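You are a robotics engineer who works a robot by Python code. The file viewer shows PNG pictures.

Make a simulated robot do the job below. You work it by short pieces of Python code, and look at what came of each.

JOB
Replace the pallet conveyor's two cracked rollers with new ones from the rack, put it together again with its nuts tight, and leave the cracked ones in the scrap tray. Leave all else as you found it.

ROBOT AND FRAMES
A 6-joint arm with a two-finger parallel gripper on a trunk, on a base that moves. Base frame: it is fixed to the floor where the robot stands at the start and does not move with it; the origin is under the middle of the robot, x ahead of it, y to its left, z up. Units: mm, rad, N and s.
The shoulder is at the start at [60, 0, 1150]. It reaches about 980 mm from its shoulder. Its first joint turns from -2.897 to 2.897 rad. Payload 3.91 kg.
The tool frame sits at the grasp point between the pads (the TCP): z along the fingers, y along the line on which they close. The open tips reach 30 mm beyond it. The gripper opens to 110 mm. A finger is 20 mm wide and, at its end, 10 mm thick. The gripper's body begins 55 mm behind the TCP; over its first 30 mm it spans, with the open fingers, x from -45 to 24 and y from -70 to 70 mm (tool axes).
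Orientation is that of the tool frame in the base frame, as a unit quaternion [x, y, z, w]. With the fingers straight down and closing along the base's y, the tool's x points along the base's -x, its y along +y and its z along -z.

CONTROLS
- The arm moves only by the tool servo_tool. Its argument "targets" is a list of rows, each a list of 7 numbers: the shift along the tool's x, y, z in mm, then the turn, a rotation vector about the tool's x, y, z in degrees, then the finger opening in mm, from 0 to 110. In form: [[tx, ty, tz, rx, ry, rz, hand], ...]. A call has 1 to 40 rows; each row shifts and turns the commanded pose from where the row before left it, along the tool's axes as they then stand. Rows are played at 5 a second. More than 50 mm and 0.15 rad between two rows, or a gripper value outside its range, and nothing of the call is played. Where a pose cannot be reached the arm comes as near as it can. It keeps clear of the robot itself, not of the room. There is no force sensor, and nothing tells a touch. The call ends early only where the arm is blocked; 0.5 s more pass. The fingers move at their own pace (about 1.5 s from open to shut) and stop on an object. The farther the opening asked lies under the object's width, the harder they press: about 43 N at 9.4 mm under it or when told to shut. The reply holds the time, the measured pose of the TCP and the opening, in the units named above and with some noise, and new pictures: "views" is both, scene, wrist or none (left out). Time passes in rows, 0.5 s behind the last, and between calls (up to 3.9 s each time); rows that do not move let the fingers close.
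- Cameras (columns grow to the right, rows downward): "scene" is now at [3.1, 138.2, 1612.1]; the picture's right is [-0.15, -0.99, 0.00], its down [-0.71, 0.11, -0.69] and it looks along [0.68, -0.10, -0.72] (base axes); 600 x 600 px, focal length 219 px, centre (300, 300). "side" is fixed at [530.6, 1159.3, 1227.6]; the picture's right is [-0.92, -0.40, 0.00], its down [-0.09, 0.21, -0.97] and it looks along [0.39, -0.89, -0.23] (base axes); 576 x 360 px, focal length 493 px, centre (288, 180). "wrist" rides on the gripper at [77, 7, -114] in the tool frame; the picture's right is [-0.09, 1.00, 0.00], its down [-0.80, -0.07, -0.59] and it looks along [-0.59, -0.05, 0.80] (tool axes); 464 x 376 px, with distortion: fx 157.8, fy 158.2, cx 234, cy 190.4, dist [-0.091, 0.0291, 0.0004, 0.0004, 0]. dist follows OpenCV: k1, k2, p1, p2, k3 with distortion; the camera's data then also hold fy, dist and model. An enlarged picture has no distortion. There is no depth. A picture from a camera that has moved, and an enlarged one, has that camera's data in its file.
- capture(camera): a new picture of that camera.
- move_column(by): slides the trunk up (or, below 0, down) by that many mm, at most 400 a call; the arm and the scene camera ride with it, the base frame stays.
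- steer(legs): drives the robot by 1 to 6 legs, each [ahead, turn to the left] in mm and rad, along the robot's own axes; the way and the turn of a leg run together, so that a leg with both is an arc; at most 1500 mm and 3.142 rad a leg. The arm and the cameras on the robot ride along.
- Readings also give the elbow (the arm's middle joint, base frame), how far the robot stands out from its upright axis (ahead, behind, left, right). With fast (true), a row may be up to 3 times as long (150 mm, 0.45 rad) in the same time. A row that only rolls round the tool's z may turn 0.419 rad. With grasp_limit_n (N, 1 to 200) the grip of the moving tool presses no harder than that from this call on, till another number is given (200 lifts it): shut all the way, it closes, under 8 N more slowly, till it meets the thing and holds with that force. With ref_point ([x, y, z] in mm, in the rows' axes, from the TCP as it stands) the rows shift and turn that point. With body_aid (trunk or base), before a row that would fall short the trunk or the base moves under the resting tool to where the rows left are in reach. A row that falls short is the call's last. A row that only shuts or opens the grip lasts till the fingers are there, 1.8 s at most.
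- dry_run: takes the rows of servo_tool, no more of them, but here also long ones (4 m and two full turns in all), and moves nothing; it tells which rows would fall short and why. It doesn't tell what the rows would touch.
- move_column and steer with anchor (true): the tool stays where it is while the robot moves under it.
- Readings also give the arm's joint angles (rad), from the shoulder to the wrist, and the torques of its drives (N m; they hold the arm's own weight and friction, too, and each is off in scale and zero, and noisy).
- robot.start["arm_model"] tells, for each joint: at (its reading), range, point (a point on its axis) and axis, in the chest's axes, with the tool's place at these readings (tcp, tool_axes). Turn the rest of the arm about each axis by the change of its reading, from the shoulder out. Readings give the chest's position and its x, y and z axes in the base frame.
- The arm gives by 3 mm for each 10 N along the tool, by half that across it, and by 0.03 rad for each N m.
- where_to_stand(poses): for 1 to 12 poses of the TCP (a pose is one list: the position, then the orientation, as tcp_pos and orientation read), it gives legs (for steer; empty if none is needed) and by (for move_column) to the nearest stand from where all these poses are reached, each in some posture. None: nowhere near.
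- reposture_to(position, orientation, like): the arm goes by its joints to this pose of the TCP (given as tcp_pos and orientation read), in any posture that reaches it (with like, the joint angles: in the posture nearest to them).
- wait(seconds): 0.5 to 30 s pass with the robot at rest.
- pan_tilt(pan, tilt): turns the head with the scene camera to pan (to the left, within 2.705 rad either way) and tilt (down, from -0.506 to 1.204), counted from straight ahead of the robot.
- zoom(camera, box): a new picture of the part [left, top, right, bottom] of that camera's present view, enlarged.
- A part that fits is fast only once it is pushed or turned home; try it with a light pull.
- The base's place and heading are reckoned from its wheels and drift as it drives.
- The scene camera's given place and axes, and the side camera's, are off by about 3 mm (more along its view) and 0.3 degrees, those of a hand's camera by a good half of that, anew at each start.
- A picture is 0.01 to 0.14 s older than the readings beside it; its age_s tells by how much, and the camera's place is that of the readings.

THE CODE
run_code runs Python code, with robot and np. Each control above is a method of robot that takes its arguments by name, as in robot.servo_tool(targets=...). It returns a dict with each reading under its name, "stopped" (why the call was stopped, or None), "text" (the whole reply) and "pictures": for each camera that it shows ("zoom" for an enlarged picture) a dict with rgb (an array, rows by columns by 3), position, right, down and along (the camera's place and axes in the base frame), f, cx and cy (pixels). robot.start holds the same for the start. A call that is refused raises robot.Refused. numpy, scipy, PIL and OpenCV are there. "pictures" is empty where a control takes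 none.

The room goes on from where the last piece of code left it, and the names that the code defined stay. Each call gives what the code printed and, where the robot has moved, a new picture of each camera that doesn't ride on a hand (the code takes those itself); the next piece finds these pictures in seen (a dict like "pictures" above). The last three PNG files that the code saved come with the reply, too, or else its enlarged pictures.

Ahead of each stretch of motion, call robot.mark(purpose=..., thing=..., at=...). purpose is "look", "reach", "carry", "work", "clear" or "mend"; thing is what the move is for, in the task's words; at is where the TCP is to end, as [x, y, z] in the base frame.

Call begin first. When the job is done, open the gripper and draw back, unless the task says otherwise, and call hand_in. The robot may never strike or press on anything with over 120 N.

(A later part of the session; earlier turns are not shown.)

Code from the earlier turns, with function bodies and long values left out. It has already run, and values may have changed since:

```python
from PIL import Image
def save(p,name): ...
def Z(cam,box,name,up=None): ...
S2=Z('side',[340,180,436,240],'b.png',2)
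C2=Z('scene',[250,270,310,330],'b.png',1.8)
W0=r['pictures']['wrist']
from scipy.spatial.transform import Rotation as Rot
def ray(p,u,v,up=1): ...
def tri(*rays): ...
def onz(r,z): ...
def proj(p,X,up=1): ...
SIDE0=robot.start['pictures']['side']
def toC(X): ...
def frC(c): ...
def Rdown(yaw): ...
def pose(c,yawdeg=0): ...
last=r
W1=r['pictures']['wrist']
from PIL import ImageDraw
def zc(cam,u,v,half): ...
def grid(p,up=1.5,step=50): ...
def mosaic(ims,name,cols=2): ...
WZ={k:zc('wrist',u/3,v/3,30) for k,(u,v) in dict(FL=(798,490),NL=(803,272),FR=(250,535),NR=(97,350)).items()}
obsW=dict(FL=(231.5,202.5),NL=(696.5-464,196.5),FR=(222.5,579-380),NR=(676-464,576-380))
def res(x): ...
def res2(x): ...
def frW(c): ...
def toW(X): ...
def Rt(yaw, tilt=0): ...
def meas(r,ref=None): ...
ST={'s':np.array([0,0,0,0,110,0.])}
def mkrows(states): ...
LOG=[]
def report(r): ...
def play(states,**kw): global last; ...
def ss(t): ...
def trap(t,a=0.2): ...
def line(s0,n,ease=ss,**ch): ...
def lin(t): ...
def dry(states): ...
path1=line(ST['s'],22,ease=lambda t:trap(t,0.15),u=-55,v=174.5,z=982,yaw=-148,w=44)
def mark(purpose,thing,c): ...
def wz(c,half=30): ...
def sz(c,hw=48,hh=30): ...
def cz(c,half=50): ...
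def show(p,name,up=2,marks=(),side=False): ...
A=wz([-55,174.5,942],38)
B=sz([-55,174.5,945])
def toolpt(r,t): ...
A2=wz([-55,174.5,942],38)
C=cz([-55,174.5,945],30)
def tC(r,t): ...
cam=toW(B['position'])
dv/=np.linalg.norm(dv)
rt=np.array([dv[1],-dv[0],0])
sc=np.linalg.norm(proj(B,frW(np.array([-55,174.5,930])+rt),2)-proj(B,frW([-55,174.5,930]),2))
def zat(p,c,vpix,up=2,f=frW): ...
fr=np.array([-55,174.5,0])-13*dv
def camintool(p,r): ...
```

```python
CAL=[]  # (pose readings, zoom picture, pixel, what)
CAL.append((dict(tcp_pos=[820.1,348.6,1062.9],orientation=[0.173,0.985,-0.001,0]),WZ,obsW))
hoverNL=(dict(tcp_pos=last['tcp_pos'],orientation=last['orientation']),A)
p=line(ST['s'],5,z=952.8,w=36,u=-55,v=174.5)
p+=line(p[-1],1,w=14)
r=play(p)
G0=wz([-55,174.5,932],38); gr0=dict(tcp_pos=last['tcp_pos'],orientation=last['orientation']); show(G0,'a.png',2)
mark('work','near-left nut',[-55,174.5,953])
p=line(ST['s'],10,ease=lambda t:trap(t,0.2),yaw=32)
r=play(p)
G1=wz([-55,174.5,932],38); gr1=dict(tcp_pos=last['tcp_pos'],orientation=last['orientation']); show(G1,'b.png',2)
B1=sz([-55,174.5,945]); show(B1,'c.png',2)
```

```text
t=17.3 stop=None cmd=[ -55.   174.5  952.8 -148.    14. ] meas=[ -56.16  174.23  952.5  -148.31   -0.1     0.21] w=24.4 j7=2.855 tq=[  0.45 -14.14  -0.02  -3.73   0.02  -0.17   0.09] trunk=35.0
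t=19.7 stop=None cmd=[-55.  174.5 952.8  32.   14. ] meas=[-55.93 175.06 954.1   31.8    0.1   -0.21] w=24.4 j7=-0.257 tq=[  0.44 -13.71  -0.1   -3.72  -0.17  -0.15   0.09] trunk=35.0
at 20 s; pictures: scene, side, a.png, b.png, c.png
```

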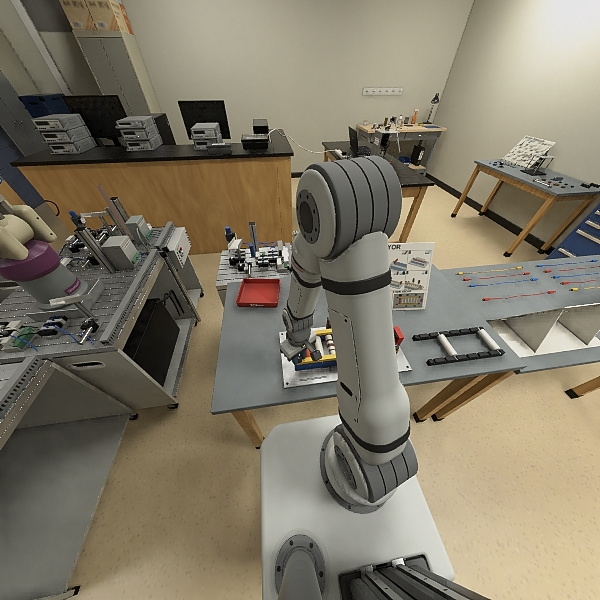

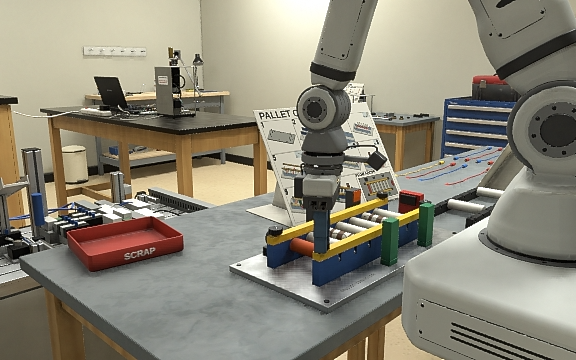

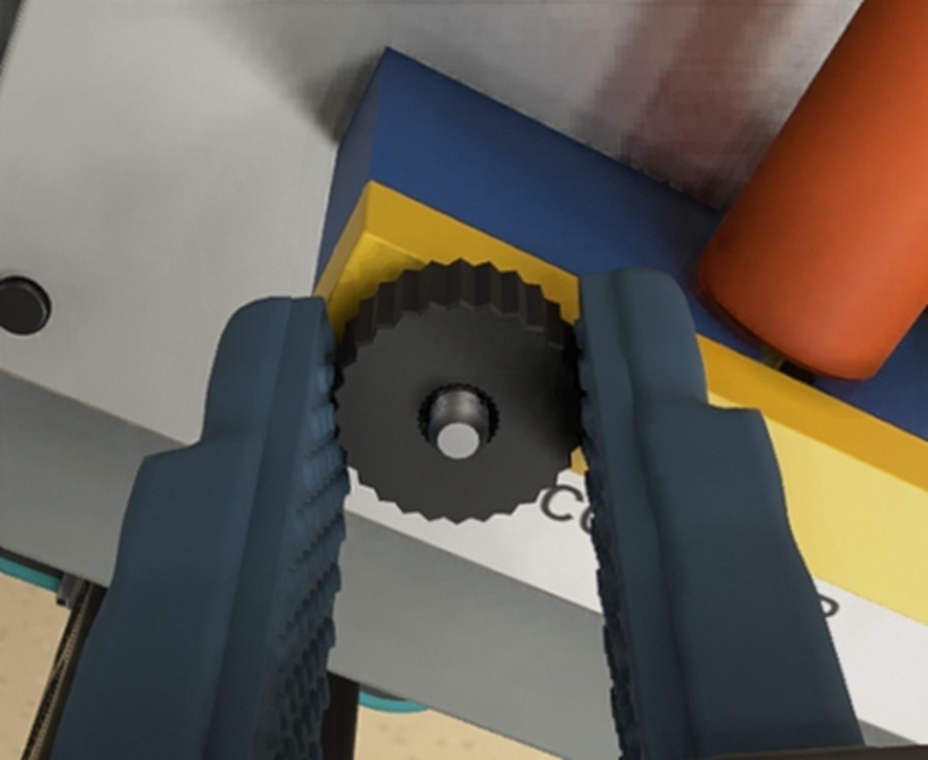

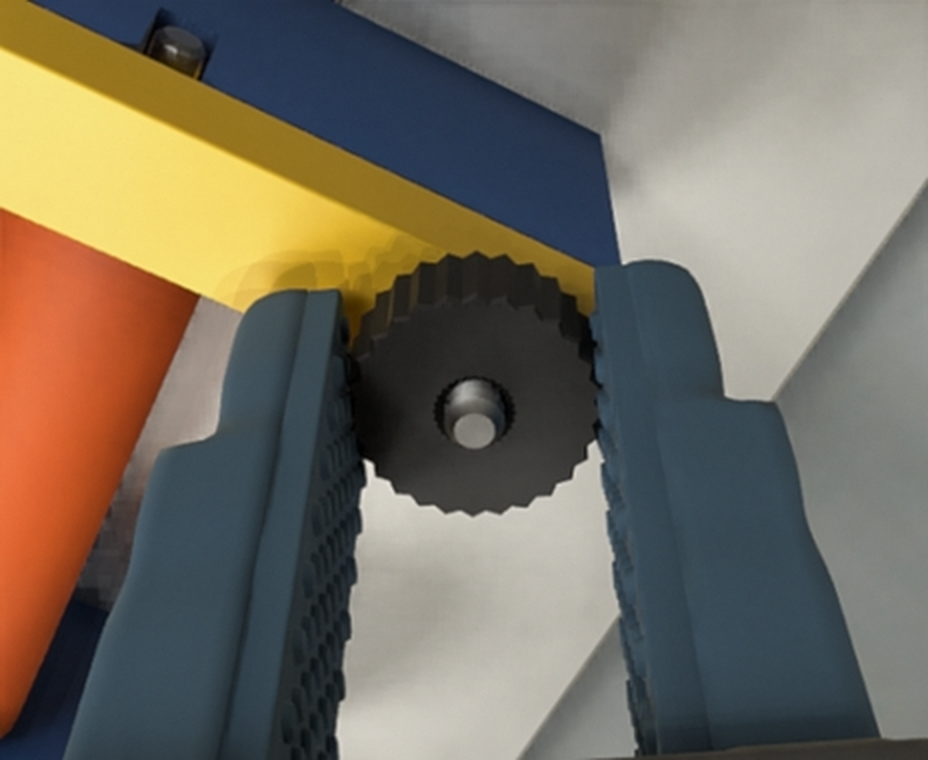

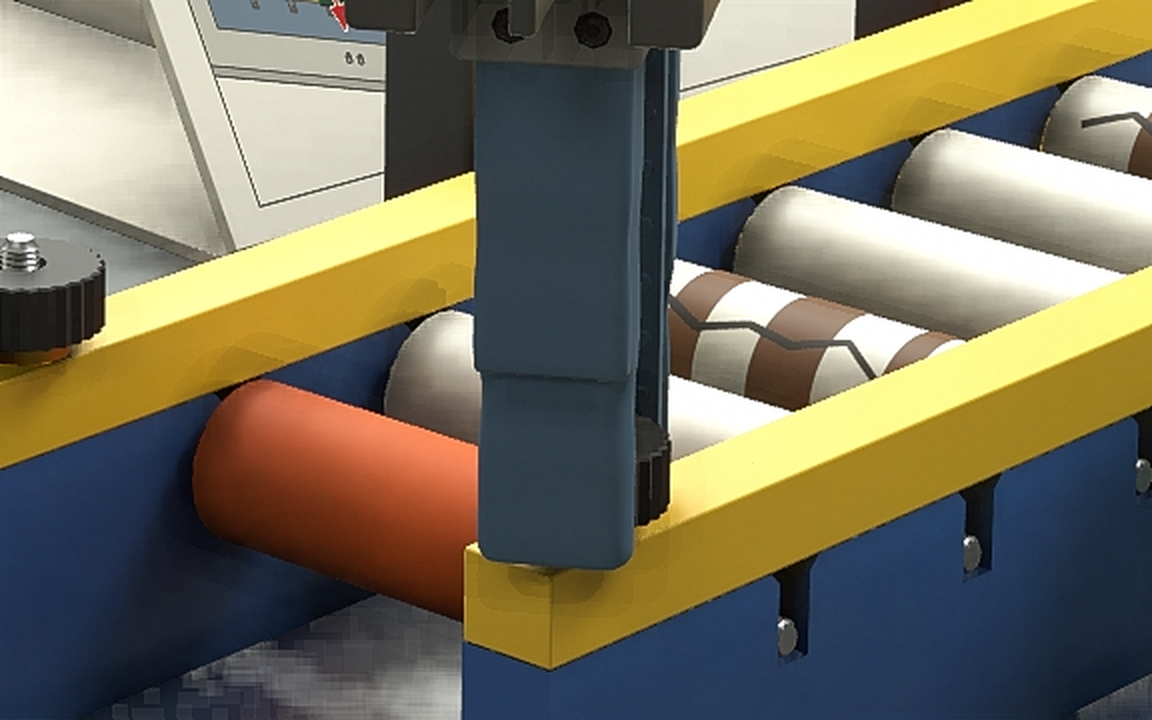

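```python
p=line(ST['s'],8,ease=lambda t:trap(t,0.18),yaw=184,z=953.8,u=-55.7,v=174.6)
r=play(p)
G2=wz([-55,174.5,932],30); gr2=dict(tcp_pos=last['tcp_pos'],orientation=last['orientation']); show(G2,'a.png',2)
B2=sz([-55,174.5,945]); show(B2,'b.png',2)
def crop(p,box,k): 
    im=Image.fromarray(p['rgb']).crop(box); return im.resize((im.width*k,im.height*k),Image.BICUBIC)
mosaic([crop(b,(235,190,345,290),4) for b in (B,B1,B2)],'c.png',3)
```

```text
t=21.6 stop=None cmd=[-55.7 174.6 953.8 184.   14. ] meas=[-56.05 175.65 953.4  183.89   0.09   0.14] w=24.4 j7=-2.943 tq=[  0.33 -15.46  -0.03  -3.95   0.06  -0.35   0.03] trunk=35.0
c.png tile 440 400
at 22 s; pictures: scene, side, a.png, b.png, c.png
```

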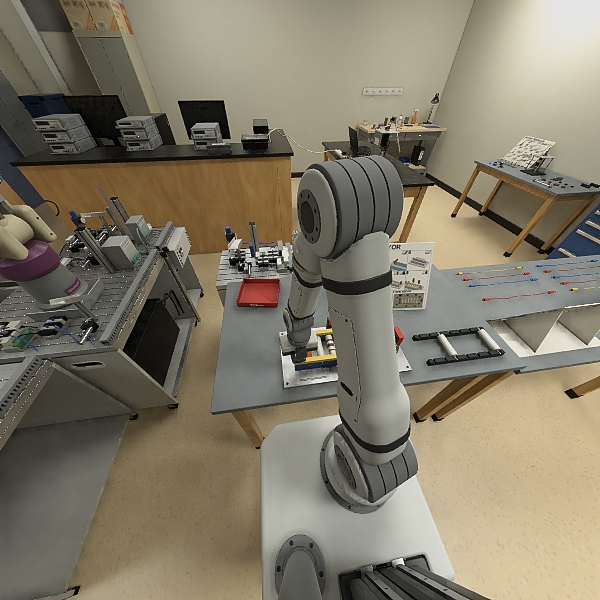

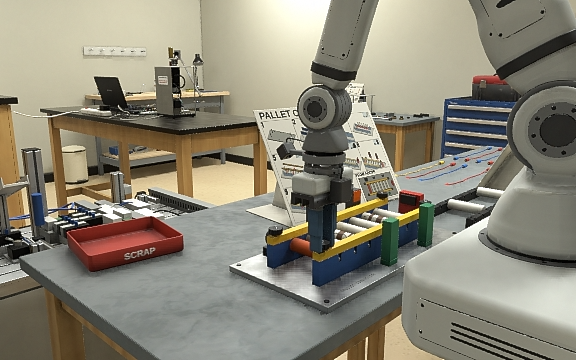

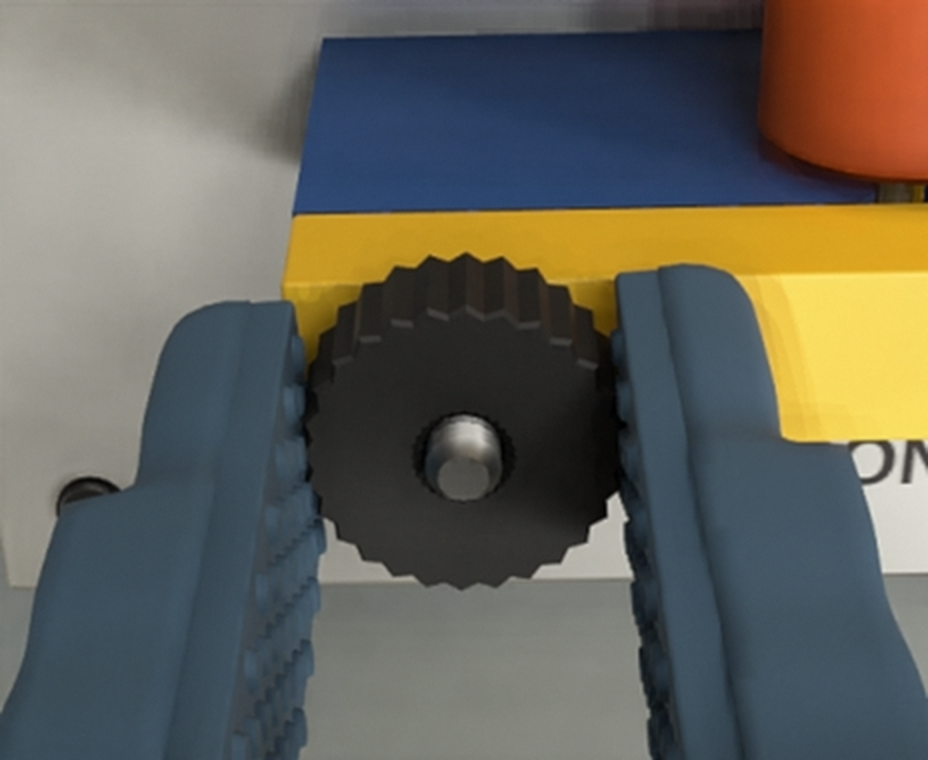

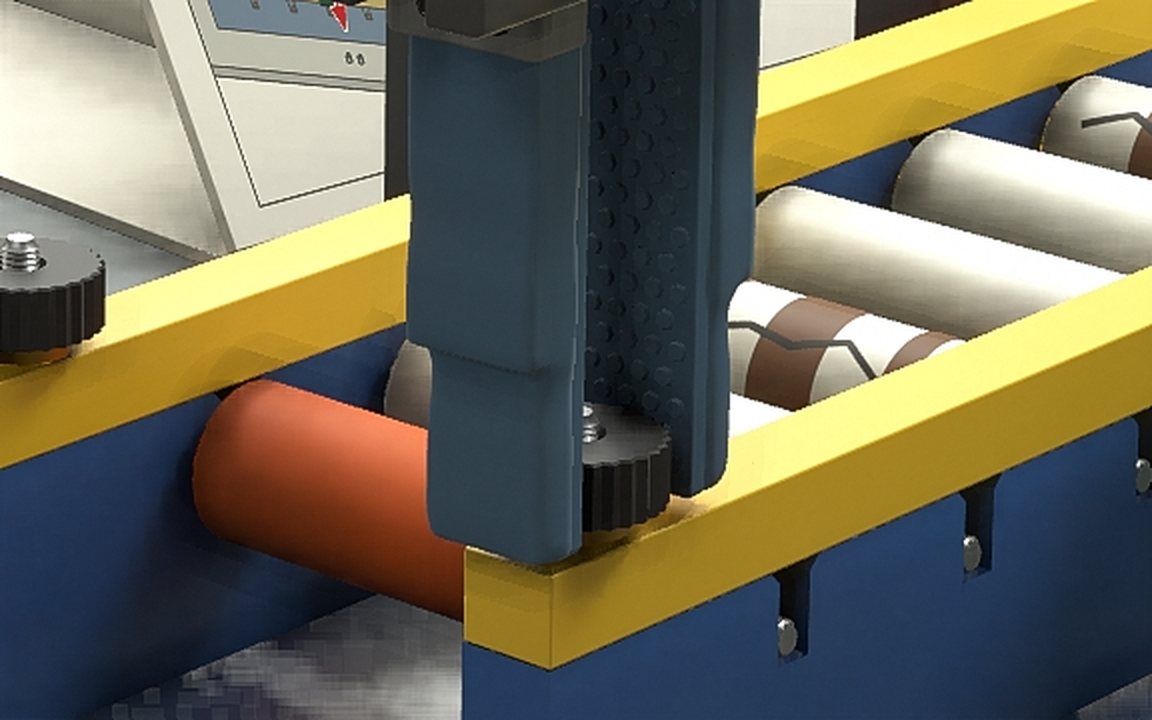

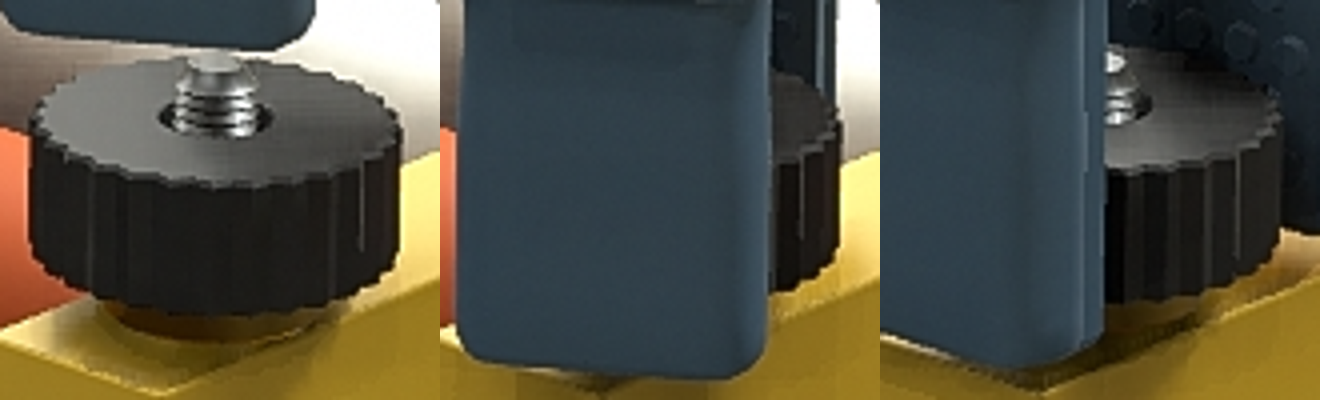

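```python
def roll(s0,yaw,**ch):
    n=max(2,int(np.ceil(abs(yaw-s0[3])/23.5/0.9)))
    while True:
        p=line(s0,n,ease=lambda t:trap(t,max(0.1,1.0/n)),yaw=yaw,**ch)
        if np.max(np.abs(np.diff([s0[3]]+[q[3] for q in p])))<23.8: return p
        n+=1
def stroke(y0,y1,zg,z1,wopen=33,wshut=14):
    p=line(ST['s'],1,w=wopen)
    p+=roll(p[-1],y0,z=zg)
    p+=line(p[-1],1,w=wshut)
    p+=roll(p[-1],y1,z=z1)
    return play(p)
def rd(): return dict(tcp_pos=last['tcp_pos'],orientation=last['orientation'])
ST['s'][1]=174.9
r=stroke(-150,184,953.6,957.0)
B3=sz([-55,174.5,945]); G3=wz([-55,174.5,932],30); gr3=rd()
mosaic([crop(b,(235,180,345,290),4) for b in (B,B2,B3)],'c.png',3); show(G3,'a.png',1.5)
```

```text
t=29.9 stop=None cmd=[-55.7 174.9 957.  184.   14. ] meas=[-55.51 173.93 955.2  184.     0.     0.  ] w=24.4 j7=-2.93 tq=[ -0.68 -15.14   0.35  -3.34  -0.09   0.47   0.05] trunk=35.0
c.png tile 440 440
at 30 s; pictures: scene, side, c.png, a.png
```

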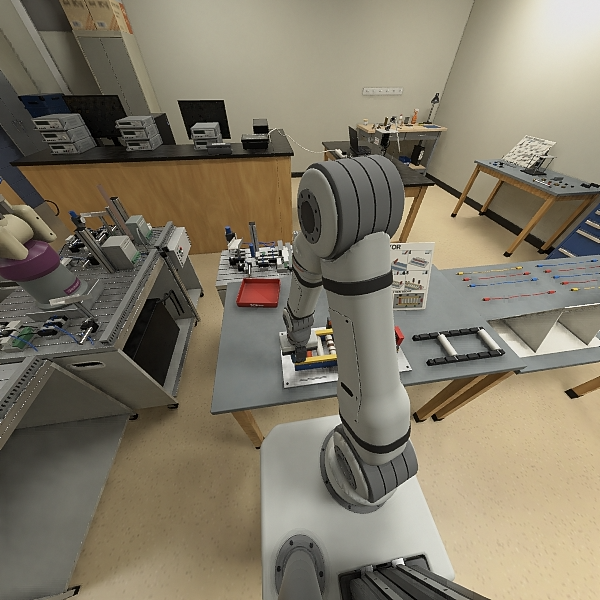

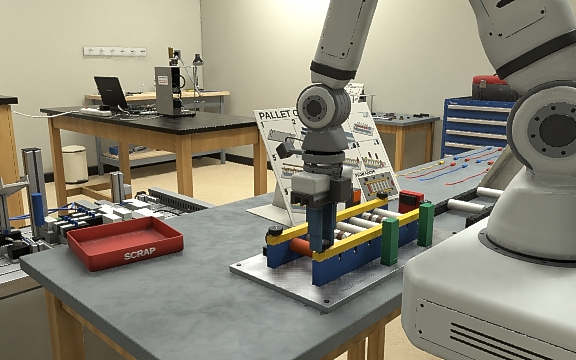

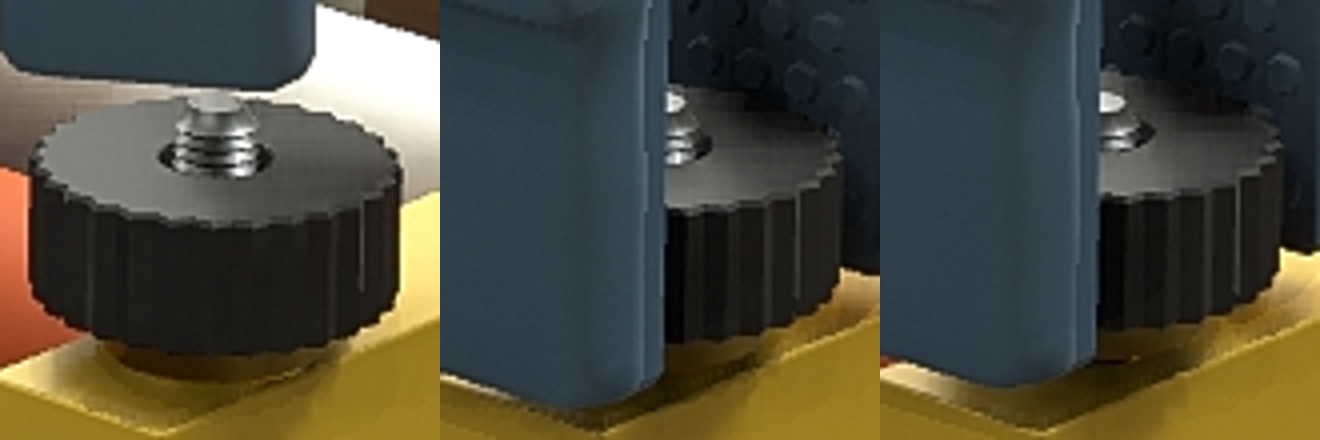

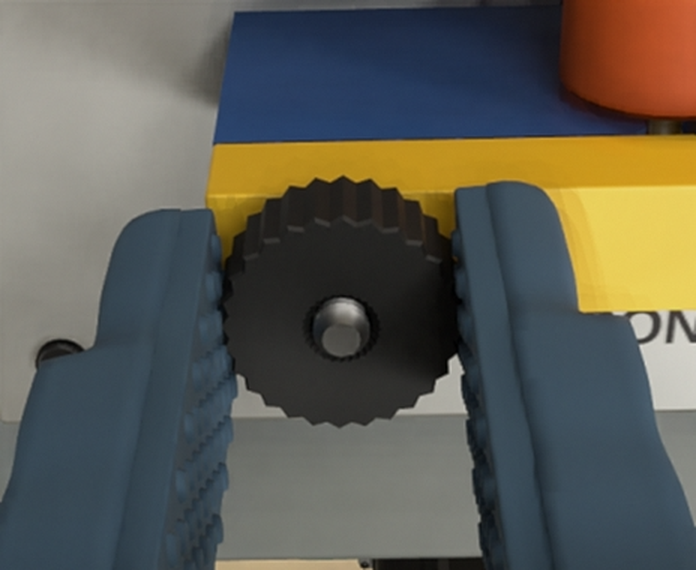

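```python
Tc=np.array([76.6,7.8,-113.6]); _,Rc=camintool(W0,robot.start)
def camtool(p):
    M=np.array([p['right'],p['down'],p['along']]).T; R=Rot.from_matrix(M@Rc.T); return p['position']-R.apply(Tc),R
def cpose(p):
    t,R=camtool(p); return meas(dict(tcp_pos=t,orientation=R.as_quat()))
for nm,p,r in [('W1',W1,dict(tcp_pos=[820.1,348.6,1062.9],orientation=[0.173,0.985,-0.001,0])),('A',A,hoverNL[0]),('G0',G0,gr0),('G1',G1,gr1),('G2',G2,gr2),('G3',G3,gr3)]:
    print(nm,cpose(p),meas(r),cpose(p)-meas(r))
for s,r in LOG: print(r['chest position'],r['robot x, y, heading'],r['chest axes'][0],r['joint angles'])
```

```text
W1 [   4.1   123.11 1063.05  360.23    0.1    -0.14] [   6.23  123.54 1062.9   360.4     0.02   -0.11] [-2.13 -0.43  0.15 -0.17  0.08 -0.03]
A [-57.71 175.05 981.5  211.8    0.03   0.28] [-54.94 174.68 980.9  211.8    0.05   0.15] [-2.77  0.37  0.6  -0.   -0.02  0.13]
G0 [-56.67 175.69 953.59 211.63  -0.11   0.24] [-56.16 174.23 952.5  211.69  -0.1    0.21] [-0.51  1.47  1.09 -0.06 -0.01  0.04]
G1 [-55.12 174.16 954.48  31.83   0.13  -0.3 ] [-55.93 175.06 954.1   31.8    0.1   -0.21] [ 0.81 -0.9   0.38  0.03  0.03 -0.1 ]
G2 [-57.13 175.92 956.05 183.89  -0.03   0.14] [-56.05 175.65 953.4  183.89   0.09   0.14] [-1.08  0.27  2.65  0.   -0.12  0.  ]
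G3 [-55.37 176.58 955.74 184.01  -0.1    0.09] [-55.51 173.93 955.2  184.     0.     0.  ] [ 0.14  2.65  0.54  0.01 -0.1   0.09]
[399.2, 462.1, 1149.1] [396.3, 461.4, -0.353] [0.9391, -0.3436, -0.0001] [-0.276, 0.311, 0.0, 2.468, 0.009, 0.36, 2.861]
[399.2, 462.0, 1149.2] [396.3, 461.4, -0.353] [0.9391, -0.3436, -0.0001] [-0.274, 0.394, 0.0, 2.475, 0.014, 0.272, 2.855]
[399.2, 462.1, 1149.1] [396.3, 461.4, -0.353] [0.9391, -0.3436, 0.0] [-0.279, 0.393, 0.0, 2.473, -0.016, 0.274, -0.257]
[399.3, 462.2, 1149.1] [396.3, 461.4, -0.353] [0.9391, -0.3436, -0.0001] [-0.274, 0.391, 0.0, 2.475, 0.01, 0.274, -2.943]
[399.0, 462.1, 1149.3] [396.3, 461.4, -0.353] [0.9391, -0.3435, -0.0006] [-0.278, 0.387, 0.0, 2.473, 0.0, 0.281, -2.93]
at 30 s; pictures: none, as the robot has not moved
```

```python
r=stroke(-150,184,954.5,959.0)
B4=sz([-55,174.5,945]); G4=wz([-55,174.5,932],30); gr4=rd()
mosaic([crop(b,(235,170,345,290),4) for b in (B,B3,B4)],'c.png',3); show(G4,'a.png',1.5)
```

```text
t=38.1 stop=None cmd=[-55.7 174.9 959.  184.   14. ] meas=[-55.55 174.02 956.3  183.89   0.06   0.25] w=24.5 j7=-2.937 tq=[ -0.68 -15.14   0.23  -3.06   0.13   0.73   0.07] trunk=35.0
c.png tile 440 480
at 38 s; pictures: scene, side, c.png, a.png
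```

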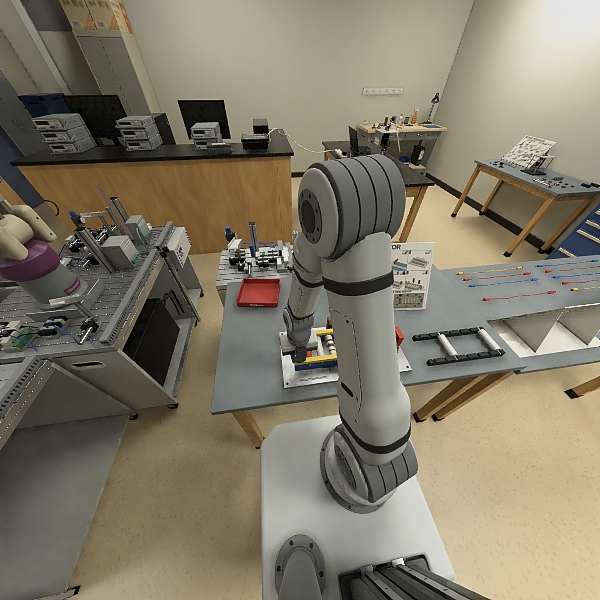

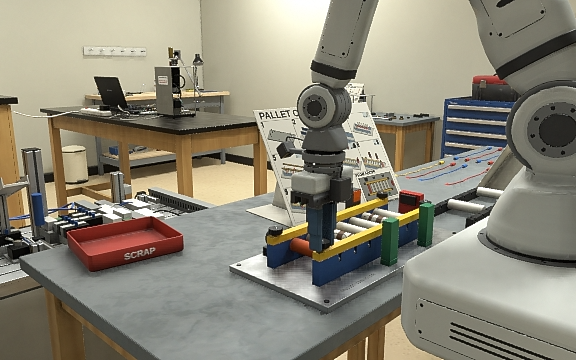

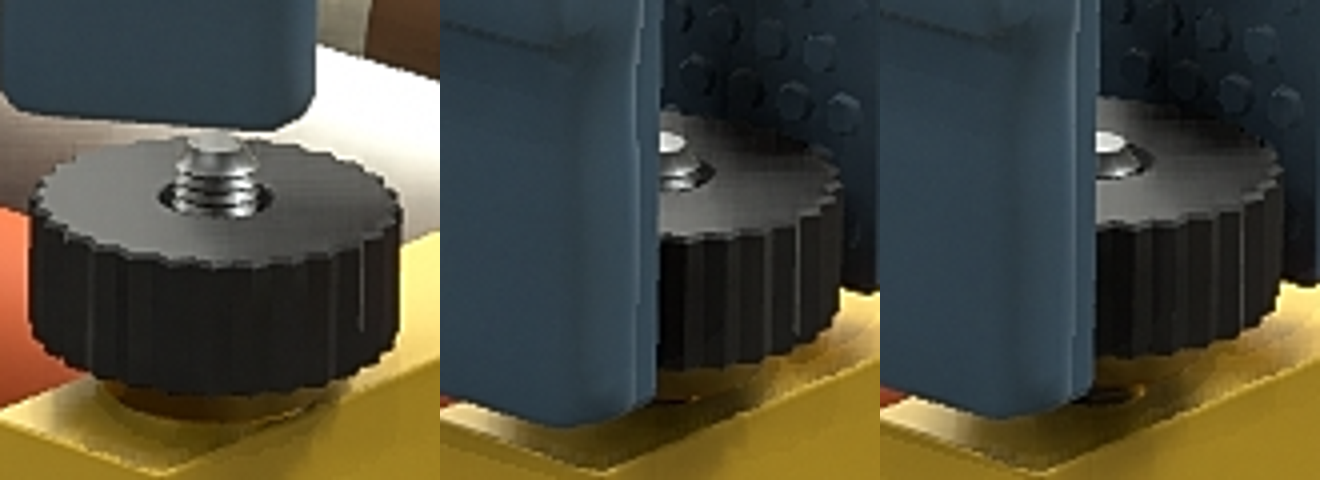

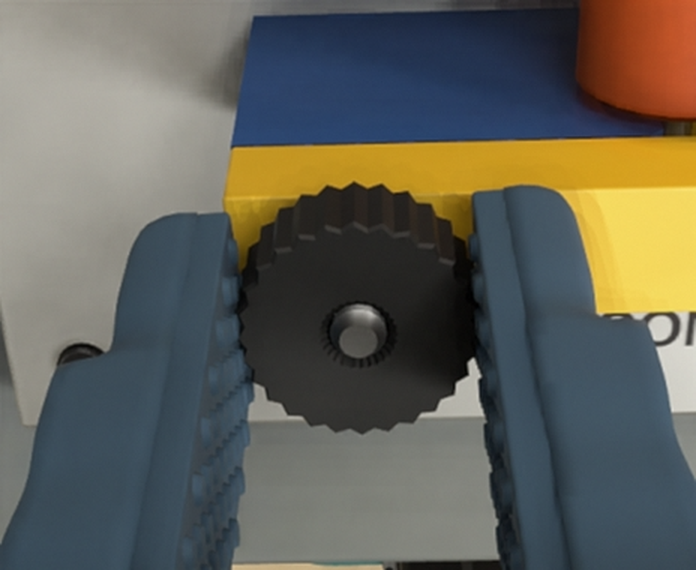

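```python
ST['s'][0]=-55.7; ST['s'][1]=174.6
zg=955.4; ims=[crop(B4,(235,160,345,290),3)]
for k in range(3):
    r=stroke(-150,184,zg,zg+5.0)
    b=sz([-55,174.5,945]); ims.append(crop(b,(235,160,345,290),3))
    m=meas(r); print('rise',m[2]-zg)
    if m[2]-zg>3.4: break
    zg+=0.93
mosaic(ims,'c.png',4); G5=wz([-55,174.5,935],30); show(G5,'a.png',1.5)
```

```text
t=46.3 stop=None cmd=[-55.7 174.6 960.4 184.   14. ] meas=[-55.9  174.11 956.4  184.     0.14  -0.09] w=24.4 j7=-2.918 tq=[ -1.43 -16.89   0.07  -4.81   0.1    0.22  -0.02] trunk=35.0
rise 1.0
t=54.5 stop=None cmd=[-55.7  174.6  961.33 184.    14.  ] meas=[-55.56 174.34 960.2  184.11  -0.31  -0.18] w=24.9 j7=-2.922 tq=[  0.07 -13.4    0.07  -4.89  -0.02  -0.45   0.03] trunk=35.0
rise 3.8700000000001182
c.png tile 330 390
at 55 s; pictures: scene, side, c.png, a.png
```

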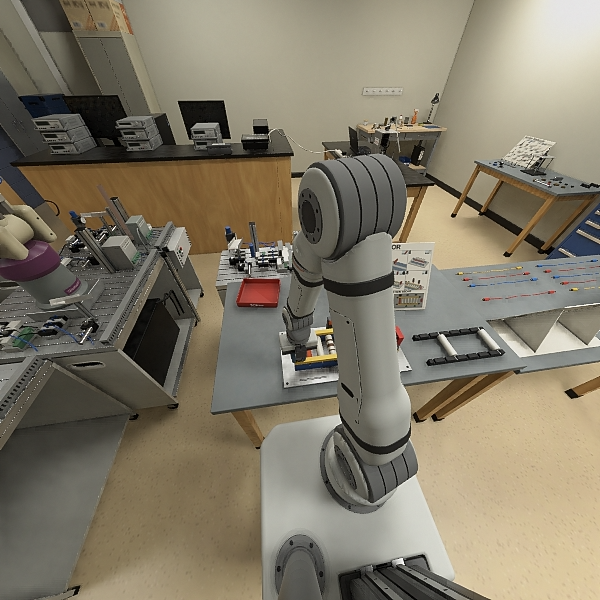

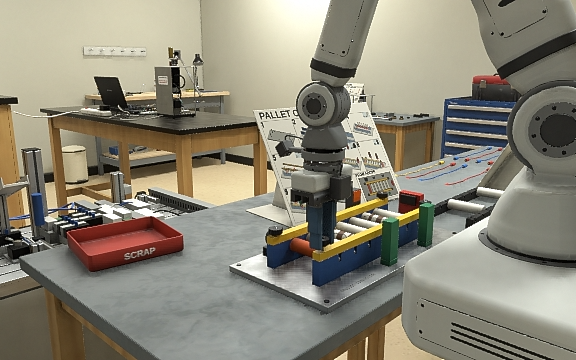

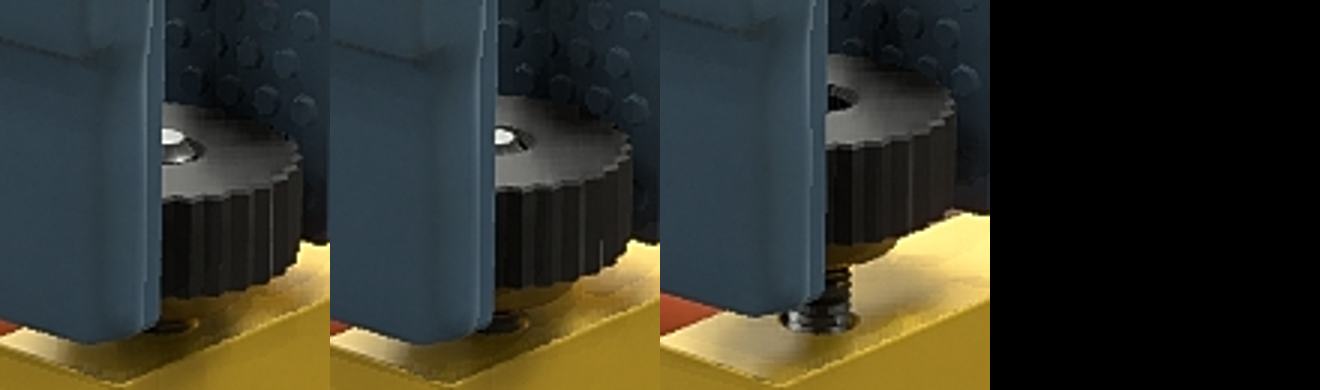

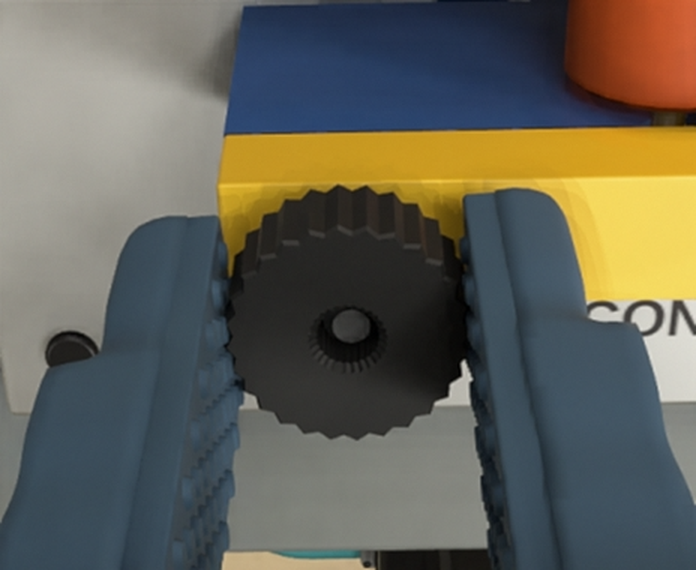

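```python
def blend(s0,N,*parts):
    """parts: (key, delta or target list...) each = (key,target,from_row,to_row[,ease]); targets of one key chain"""
    idx=dict(u=0,v=1,z=2,yaw=3,w=4,tilt=5); cur=np.array(s0,float).copy(); out=np.tile(np.array(s0,float),(N,1)); t=np.arange(1,N+1)
    for pt in parts:
        k,tg,a,b=pt[:4]; e=pt[4] if len(pt)>4 else (ss if k!='yaw' else (lambda x:trap(x,0.2)))
        i=idx[k]; out[:,i]+=(tg-cur[i])*e((t-a)/(b-a)); cur[i]=tg
    return list(out)
def chk(p):
    a=np.vstack([ST['s']]+list(p)); d=np.diff(a,axis=0)
    print('rows',len(p),'max step',np.linalg.norm(d[:,:3],axis=1).max().round(1),'max roll',np.abs(d[:,3]).max().round(1))
NUTP={'NL':(-60,300),'FL':(40,300),'FR':(100,-315),'NR':(60,-375)}
u,v=NUTP['NL']
p=blend(ST['s'],20,('z',984,0,5),('u',u,4,13),('v',v,4,13),('yaw',0,3,16),('z',890,9,17),('z',883.3,16,20))
chk(p)
mark('carry','near-left nut',[u,v,883.3])
r=play(p)
H=wz([u,v,863],30); show(H,'a.png',1.5); hr=rd()
b=sz([u,v,865]); show(b,'b.png',2)
```

```text
rows 20 max step 20.8 max roll 17.7
Traceback (most recent call last):
  File "code24", line 17, in <module>
    r=play(p)
  File "code14", line 37, in play
    r=robot.servo_tool(targets=rows,**kw); last=r
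Refused: row 5 steps farther than a row can; nothing moved
at 55 s; pictures: scene, side
```

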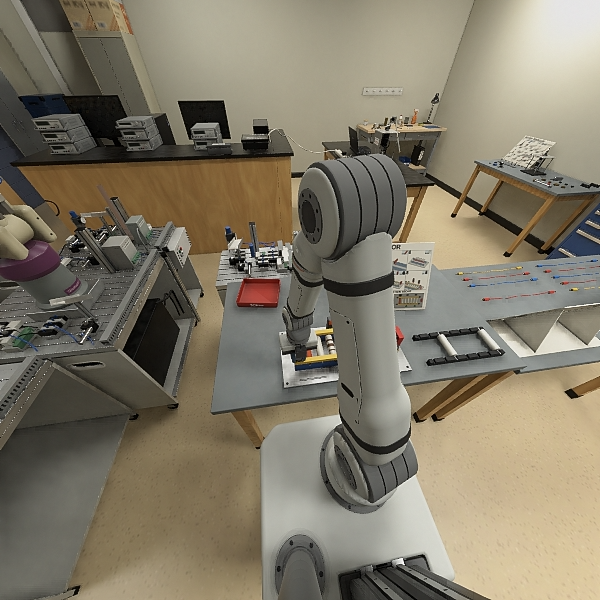

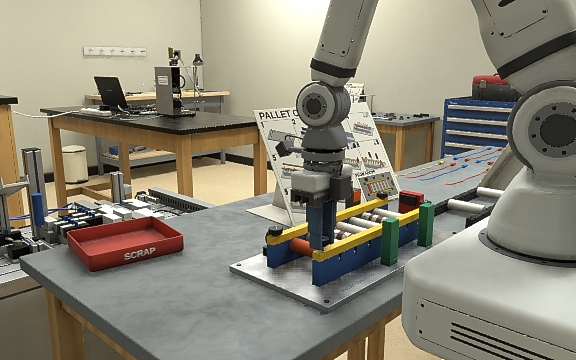

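```python
p=blend(ST['s'],21,('z',984,0,5),('u',u,5,14),('v',v,5,14),('yaw',0,4,17),('z',890,10,18),('z',883.3,17,21))
chk(p)
r=play(p,fast=True)
H=wz([u,v,863],30); show(H,'a.png',1.5); hr=rd()
b=sz([u,v,865]); show(b,'b.png',2)
```

```text
rows 21 max step 20.8 max roll 17.7
t=59.0 stop=None cmd=[-60.  300.  883.3   0.   14. ] meas=[-60.16 302.2  883.9   -0.3    0.02  -0.11] w=24.9 j7=0.632 tq=[  0.3  -17.29   0.3   -3.49  -0.03  -0.09  -0.06] trunk=35.0
at 59 s; pictures: scene, side, a.png, b.png
```

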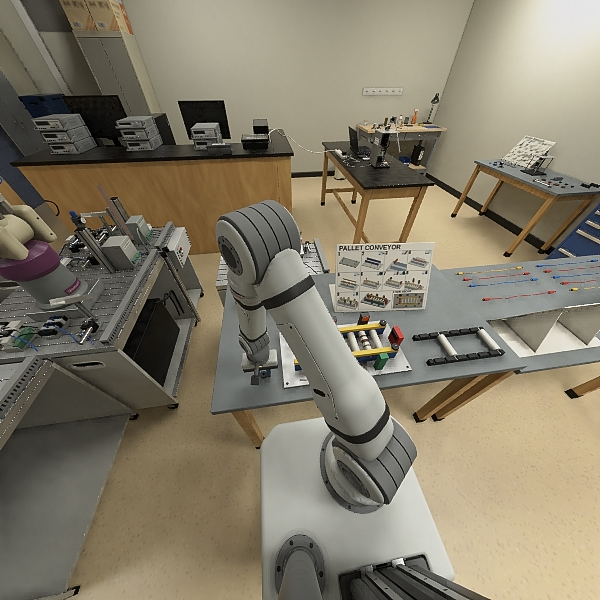

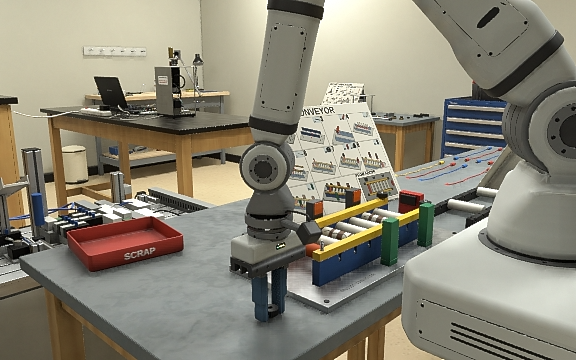

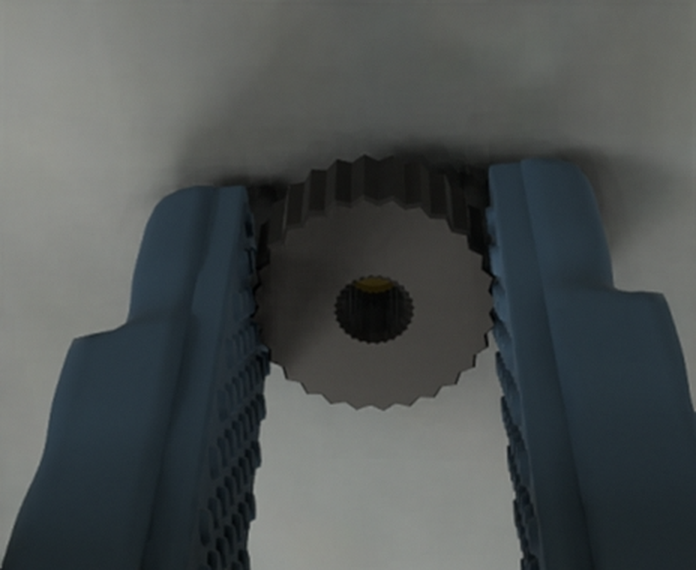

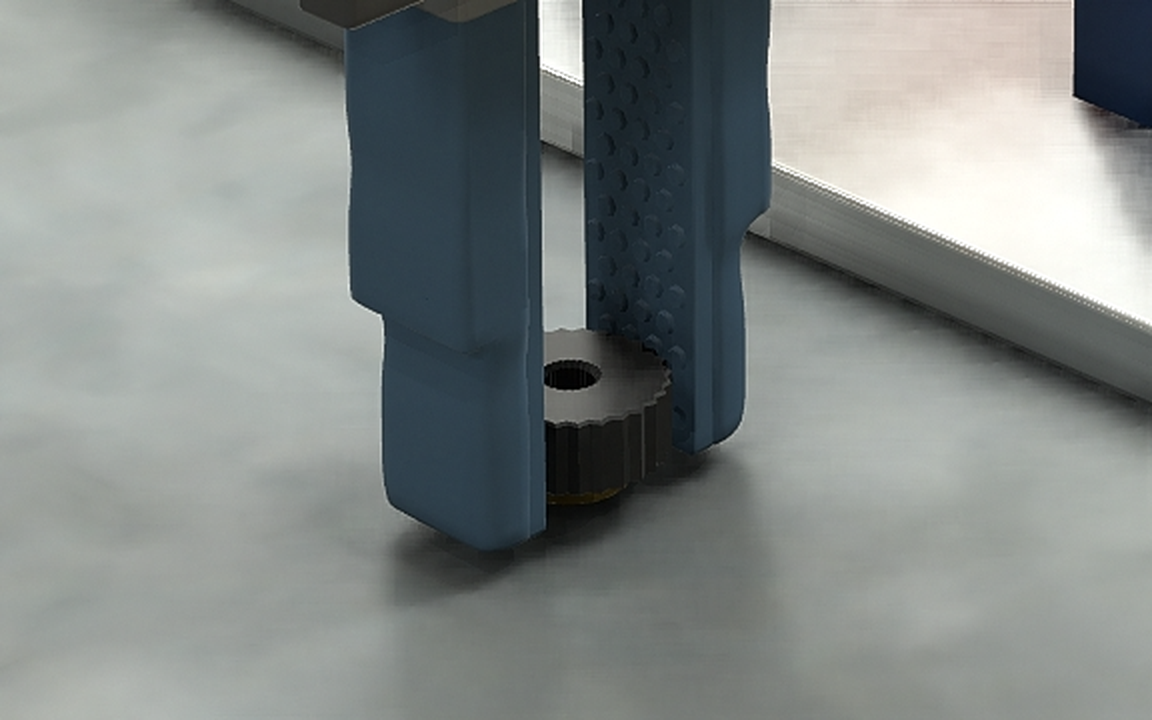

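```python
print([toW(onz(ray(b,571.5,375,2),z)) for z in (864,865,866)])
E=cz([0,-150,920],42); show(E,'a.png',1.8,[[55,-174.5,937.3],[-55,-174.5,937.3]])
print('red', [toW(tri(ray(S2,*a,2),ray(C2,*c,1.8))[0]) for a,c in [((712,140),(873,277)),((960,189),(828,420))]])
```

```text
[array([-60.98, 301.84, 864.  ]), array([-62.35, 303.15, 865.  ]), array([-63.72, 304.47, 866.  ])]
red [array([  26.3 , -202.09,  936.22]), array([ -27.  , -202.31,  936.43])]
at 59 s; pictures: a.png
```

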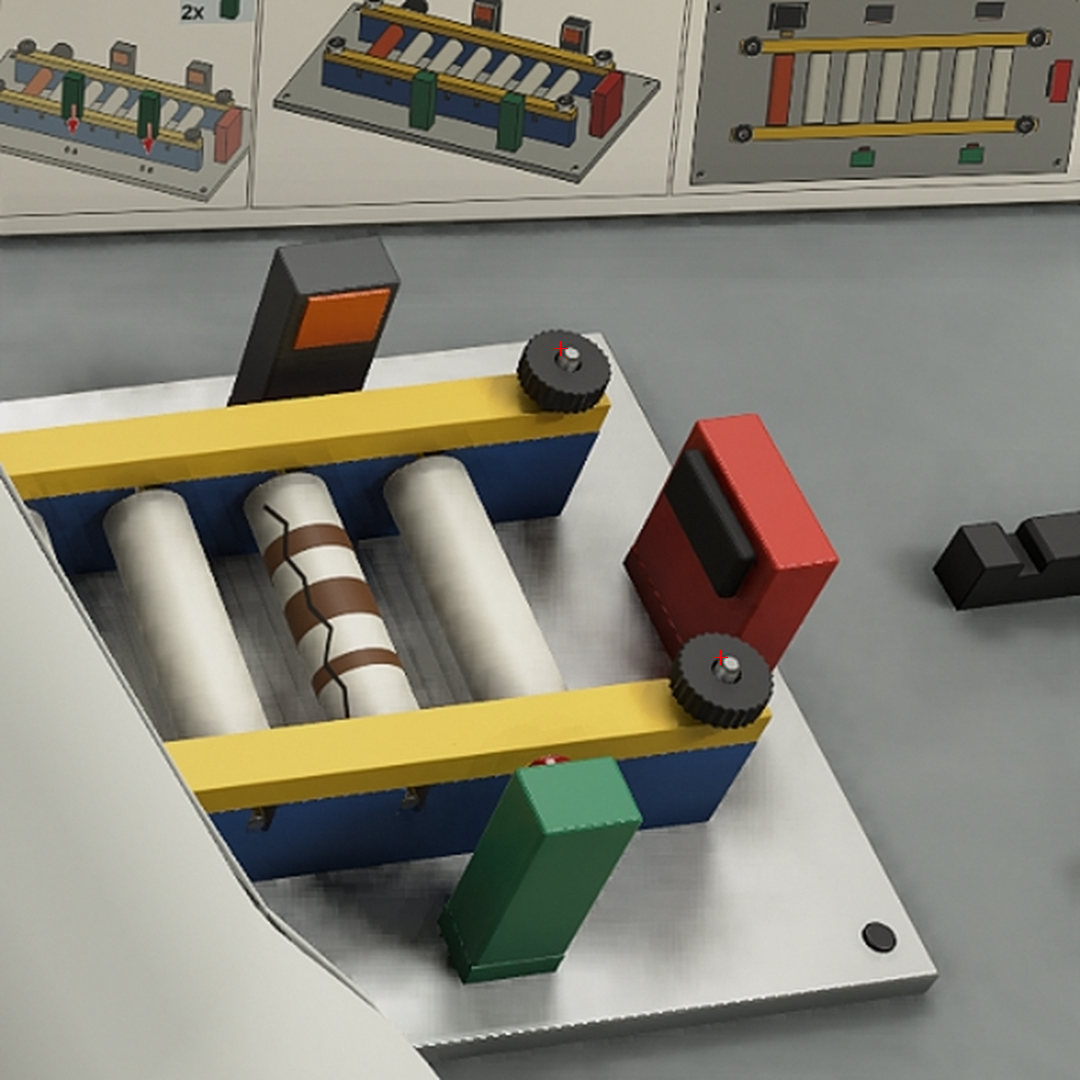

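```python
NUTREC={'NL':dict(cmd=ST['s'].copy(),pic=H,side=(-61,301.8))}
mark('reach','far-left nut',[54.5,174.5,952.8])
p=line(ST['s'],1,w=40)
p+=blend(p[-1],17,('z',995,0,8),('u',54.5,3,15),('v',174.5,4,15),('yaw',-153,2,15),('z',975,12,17))
chk(p)
r=play(p,fast=True)
A=wz([55,174.5,937],38); ar=rd(); show(A,'a.png',2)
B=sz([55,174.5,945]); show(B,'b.png',2)
```

```text
rows 18 max step 22.2 max roll 14.7
t=63.3 stop=None cmd=[  54.5  174.5  975.  -153.    40. ] meas=[  53.46  175.69  974.4  -153.14    0.26   -0.01] w=39.4 j7=2.887 tq=[  0.72 -16.98  -0.03  -5.6   -0.07  -0.15  -0.03] trunk=35.0
at 63 s; pictures: scene, side, a.png, b.png
```

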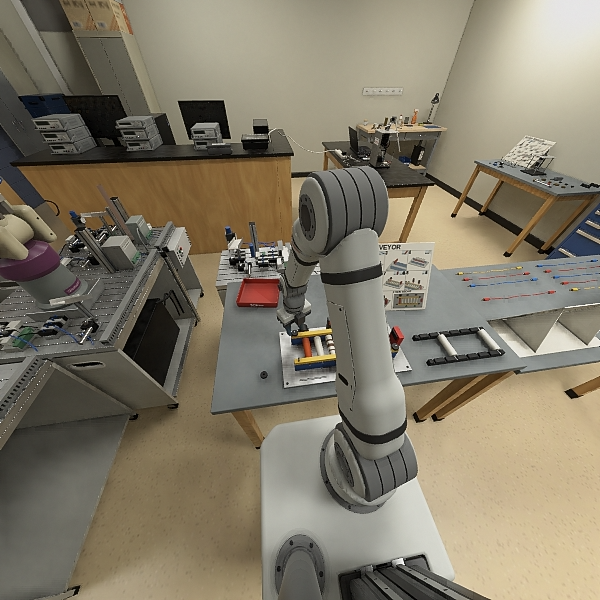

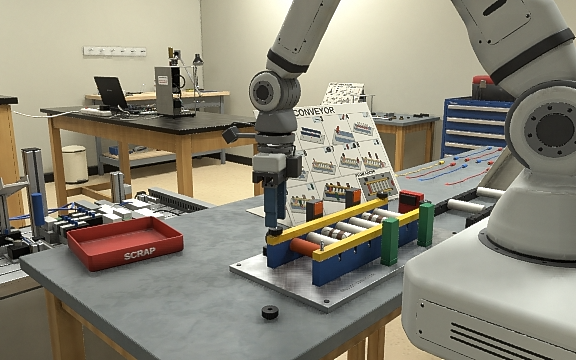

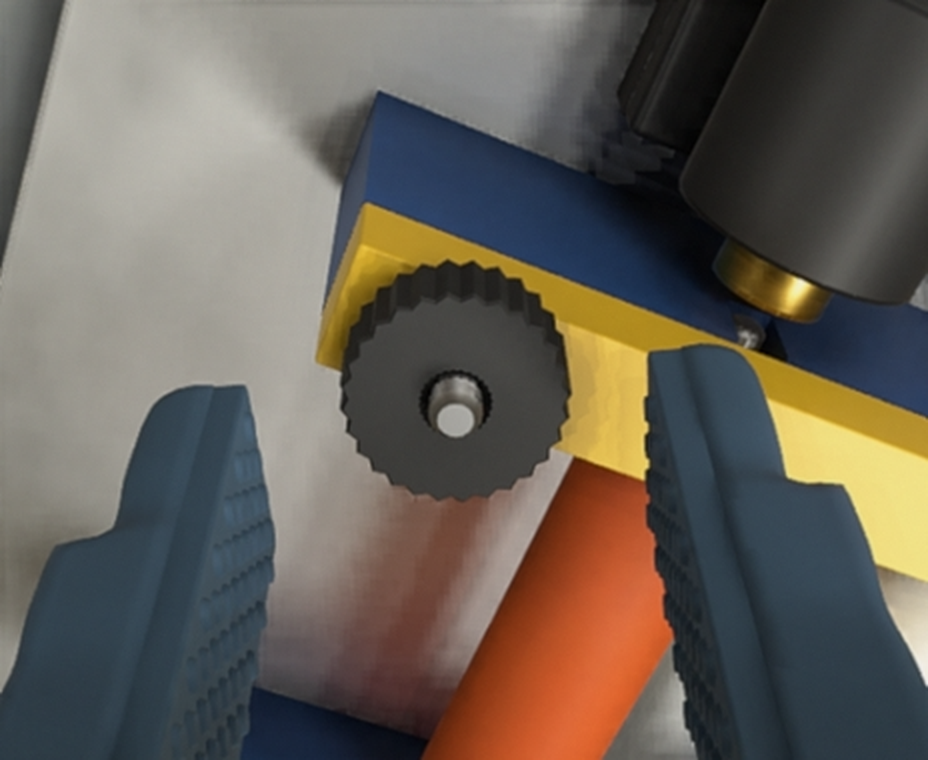

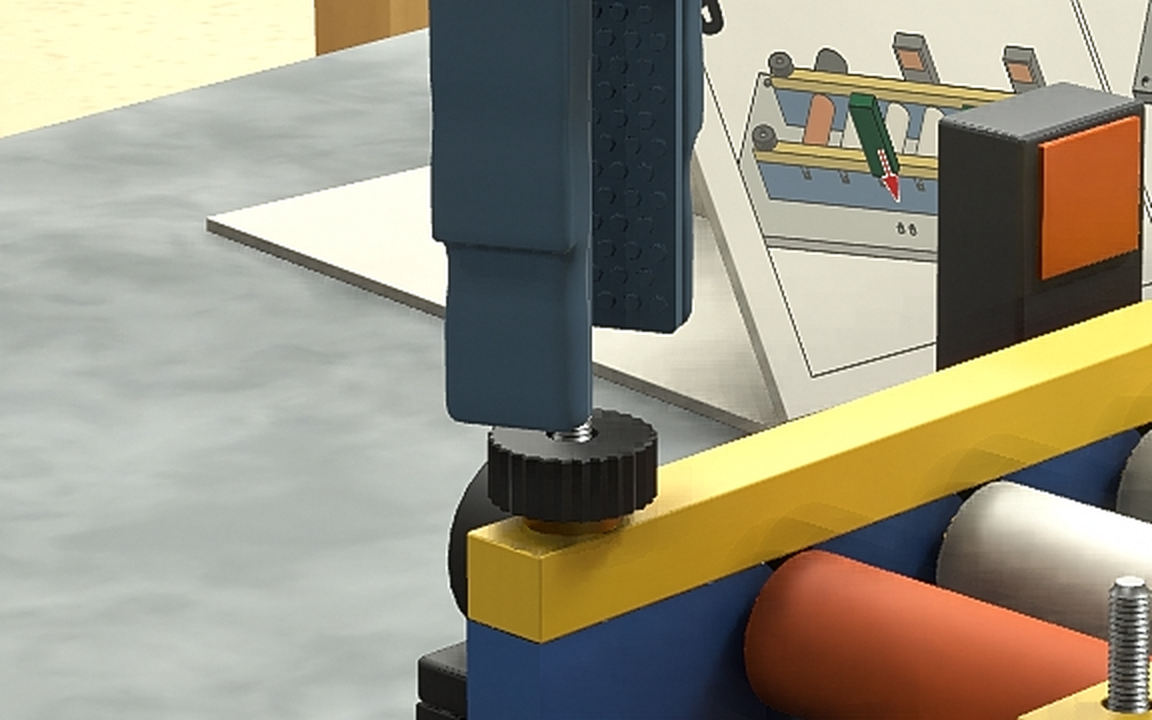

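```python
def nrm(p,u,v,up): return np.array([(u/up-p['cx'])/p['f'],(v/up-p['cy'])/p.get('fy',p['f']),1.])
A0=hoverNL[1]
def tplane(p,u,v,up,zt,T=None):
    T=TC if T is None else T
    d=Rc@nrm(p,u,v,up); return T+d*(zt-T[2])/d[2]
TC=Tc.copy()
print('tips',tplane(A0,677,362,2,30),tplane(A0,231,398,2,30),tplane(A0,675,523,2,30),tplane(A0,261,565,2,30))
print('tips',tplane(A,649,352,2,30),tplane(A,246,386,2,30),tplane(A,646,512,2,30),tplane(A,274,555,2,30))
print('stud NL hover',tplane(A0,463.5,408.5,2,981.2-937.3),'FL hover',tplane(A,455,420,2,974.5-937.3))
print('G0',tplane(G0,458.5,441,2,952.8-937.3),'G1',tplane(G1,474,431,2,953.5-937.3),'G2',tplane(G2,463,478,2,954-937.3),'G3',tplane(G3,341,339,1.5,955.3-937.3),'G4',tplane(G4,359,339,1.5,956.2-937.3))
print('nut rim',tplane(A,342,403,2,974.5-933.3),tplane(A,570,400,2,974.5-933.3))
```

```text
tips [ 7.33 23.94 30.  ] [  7.35 -21.27  30.  ] [-11.46  23.66  30.  ] [-12.82 -21.49  30.  ]
tips [ 7.5  21.77 30.  ] [  7.36 -19.09  30.  ] [-11.14  21.22  30.  ] [-13.03 -19.4   30.  ]
stud NL hover [-2.93  1.65 43.9 ] FL hover [-2.12  1.44 37.2 ]
G0 [-1.94  1.22 15.5 ] G1 [-2.04  1.15 16.2 ] G2 [-2.06  1.22 16.7 ] G3 [-2.46  1.21 18.  ] G4 [-2.61  1.35 18.9 ]
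nut rim [ -1.02 -10.97  41.2 ] [-2.87 14.11 41.2 ]
at 63 s; pictures: none, as the robot has not moved
```

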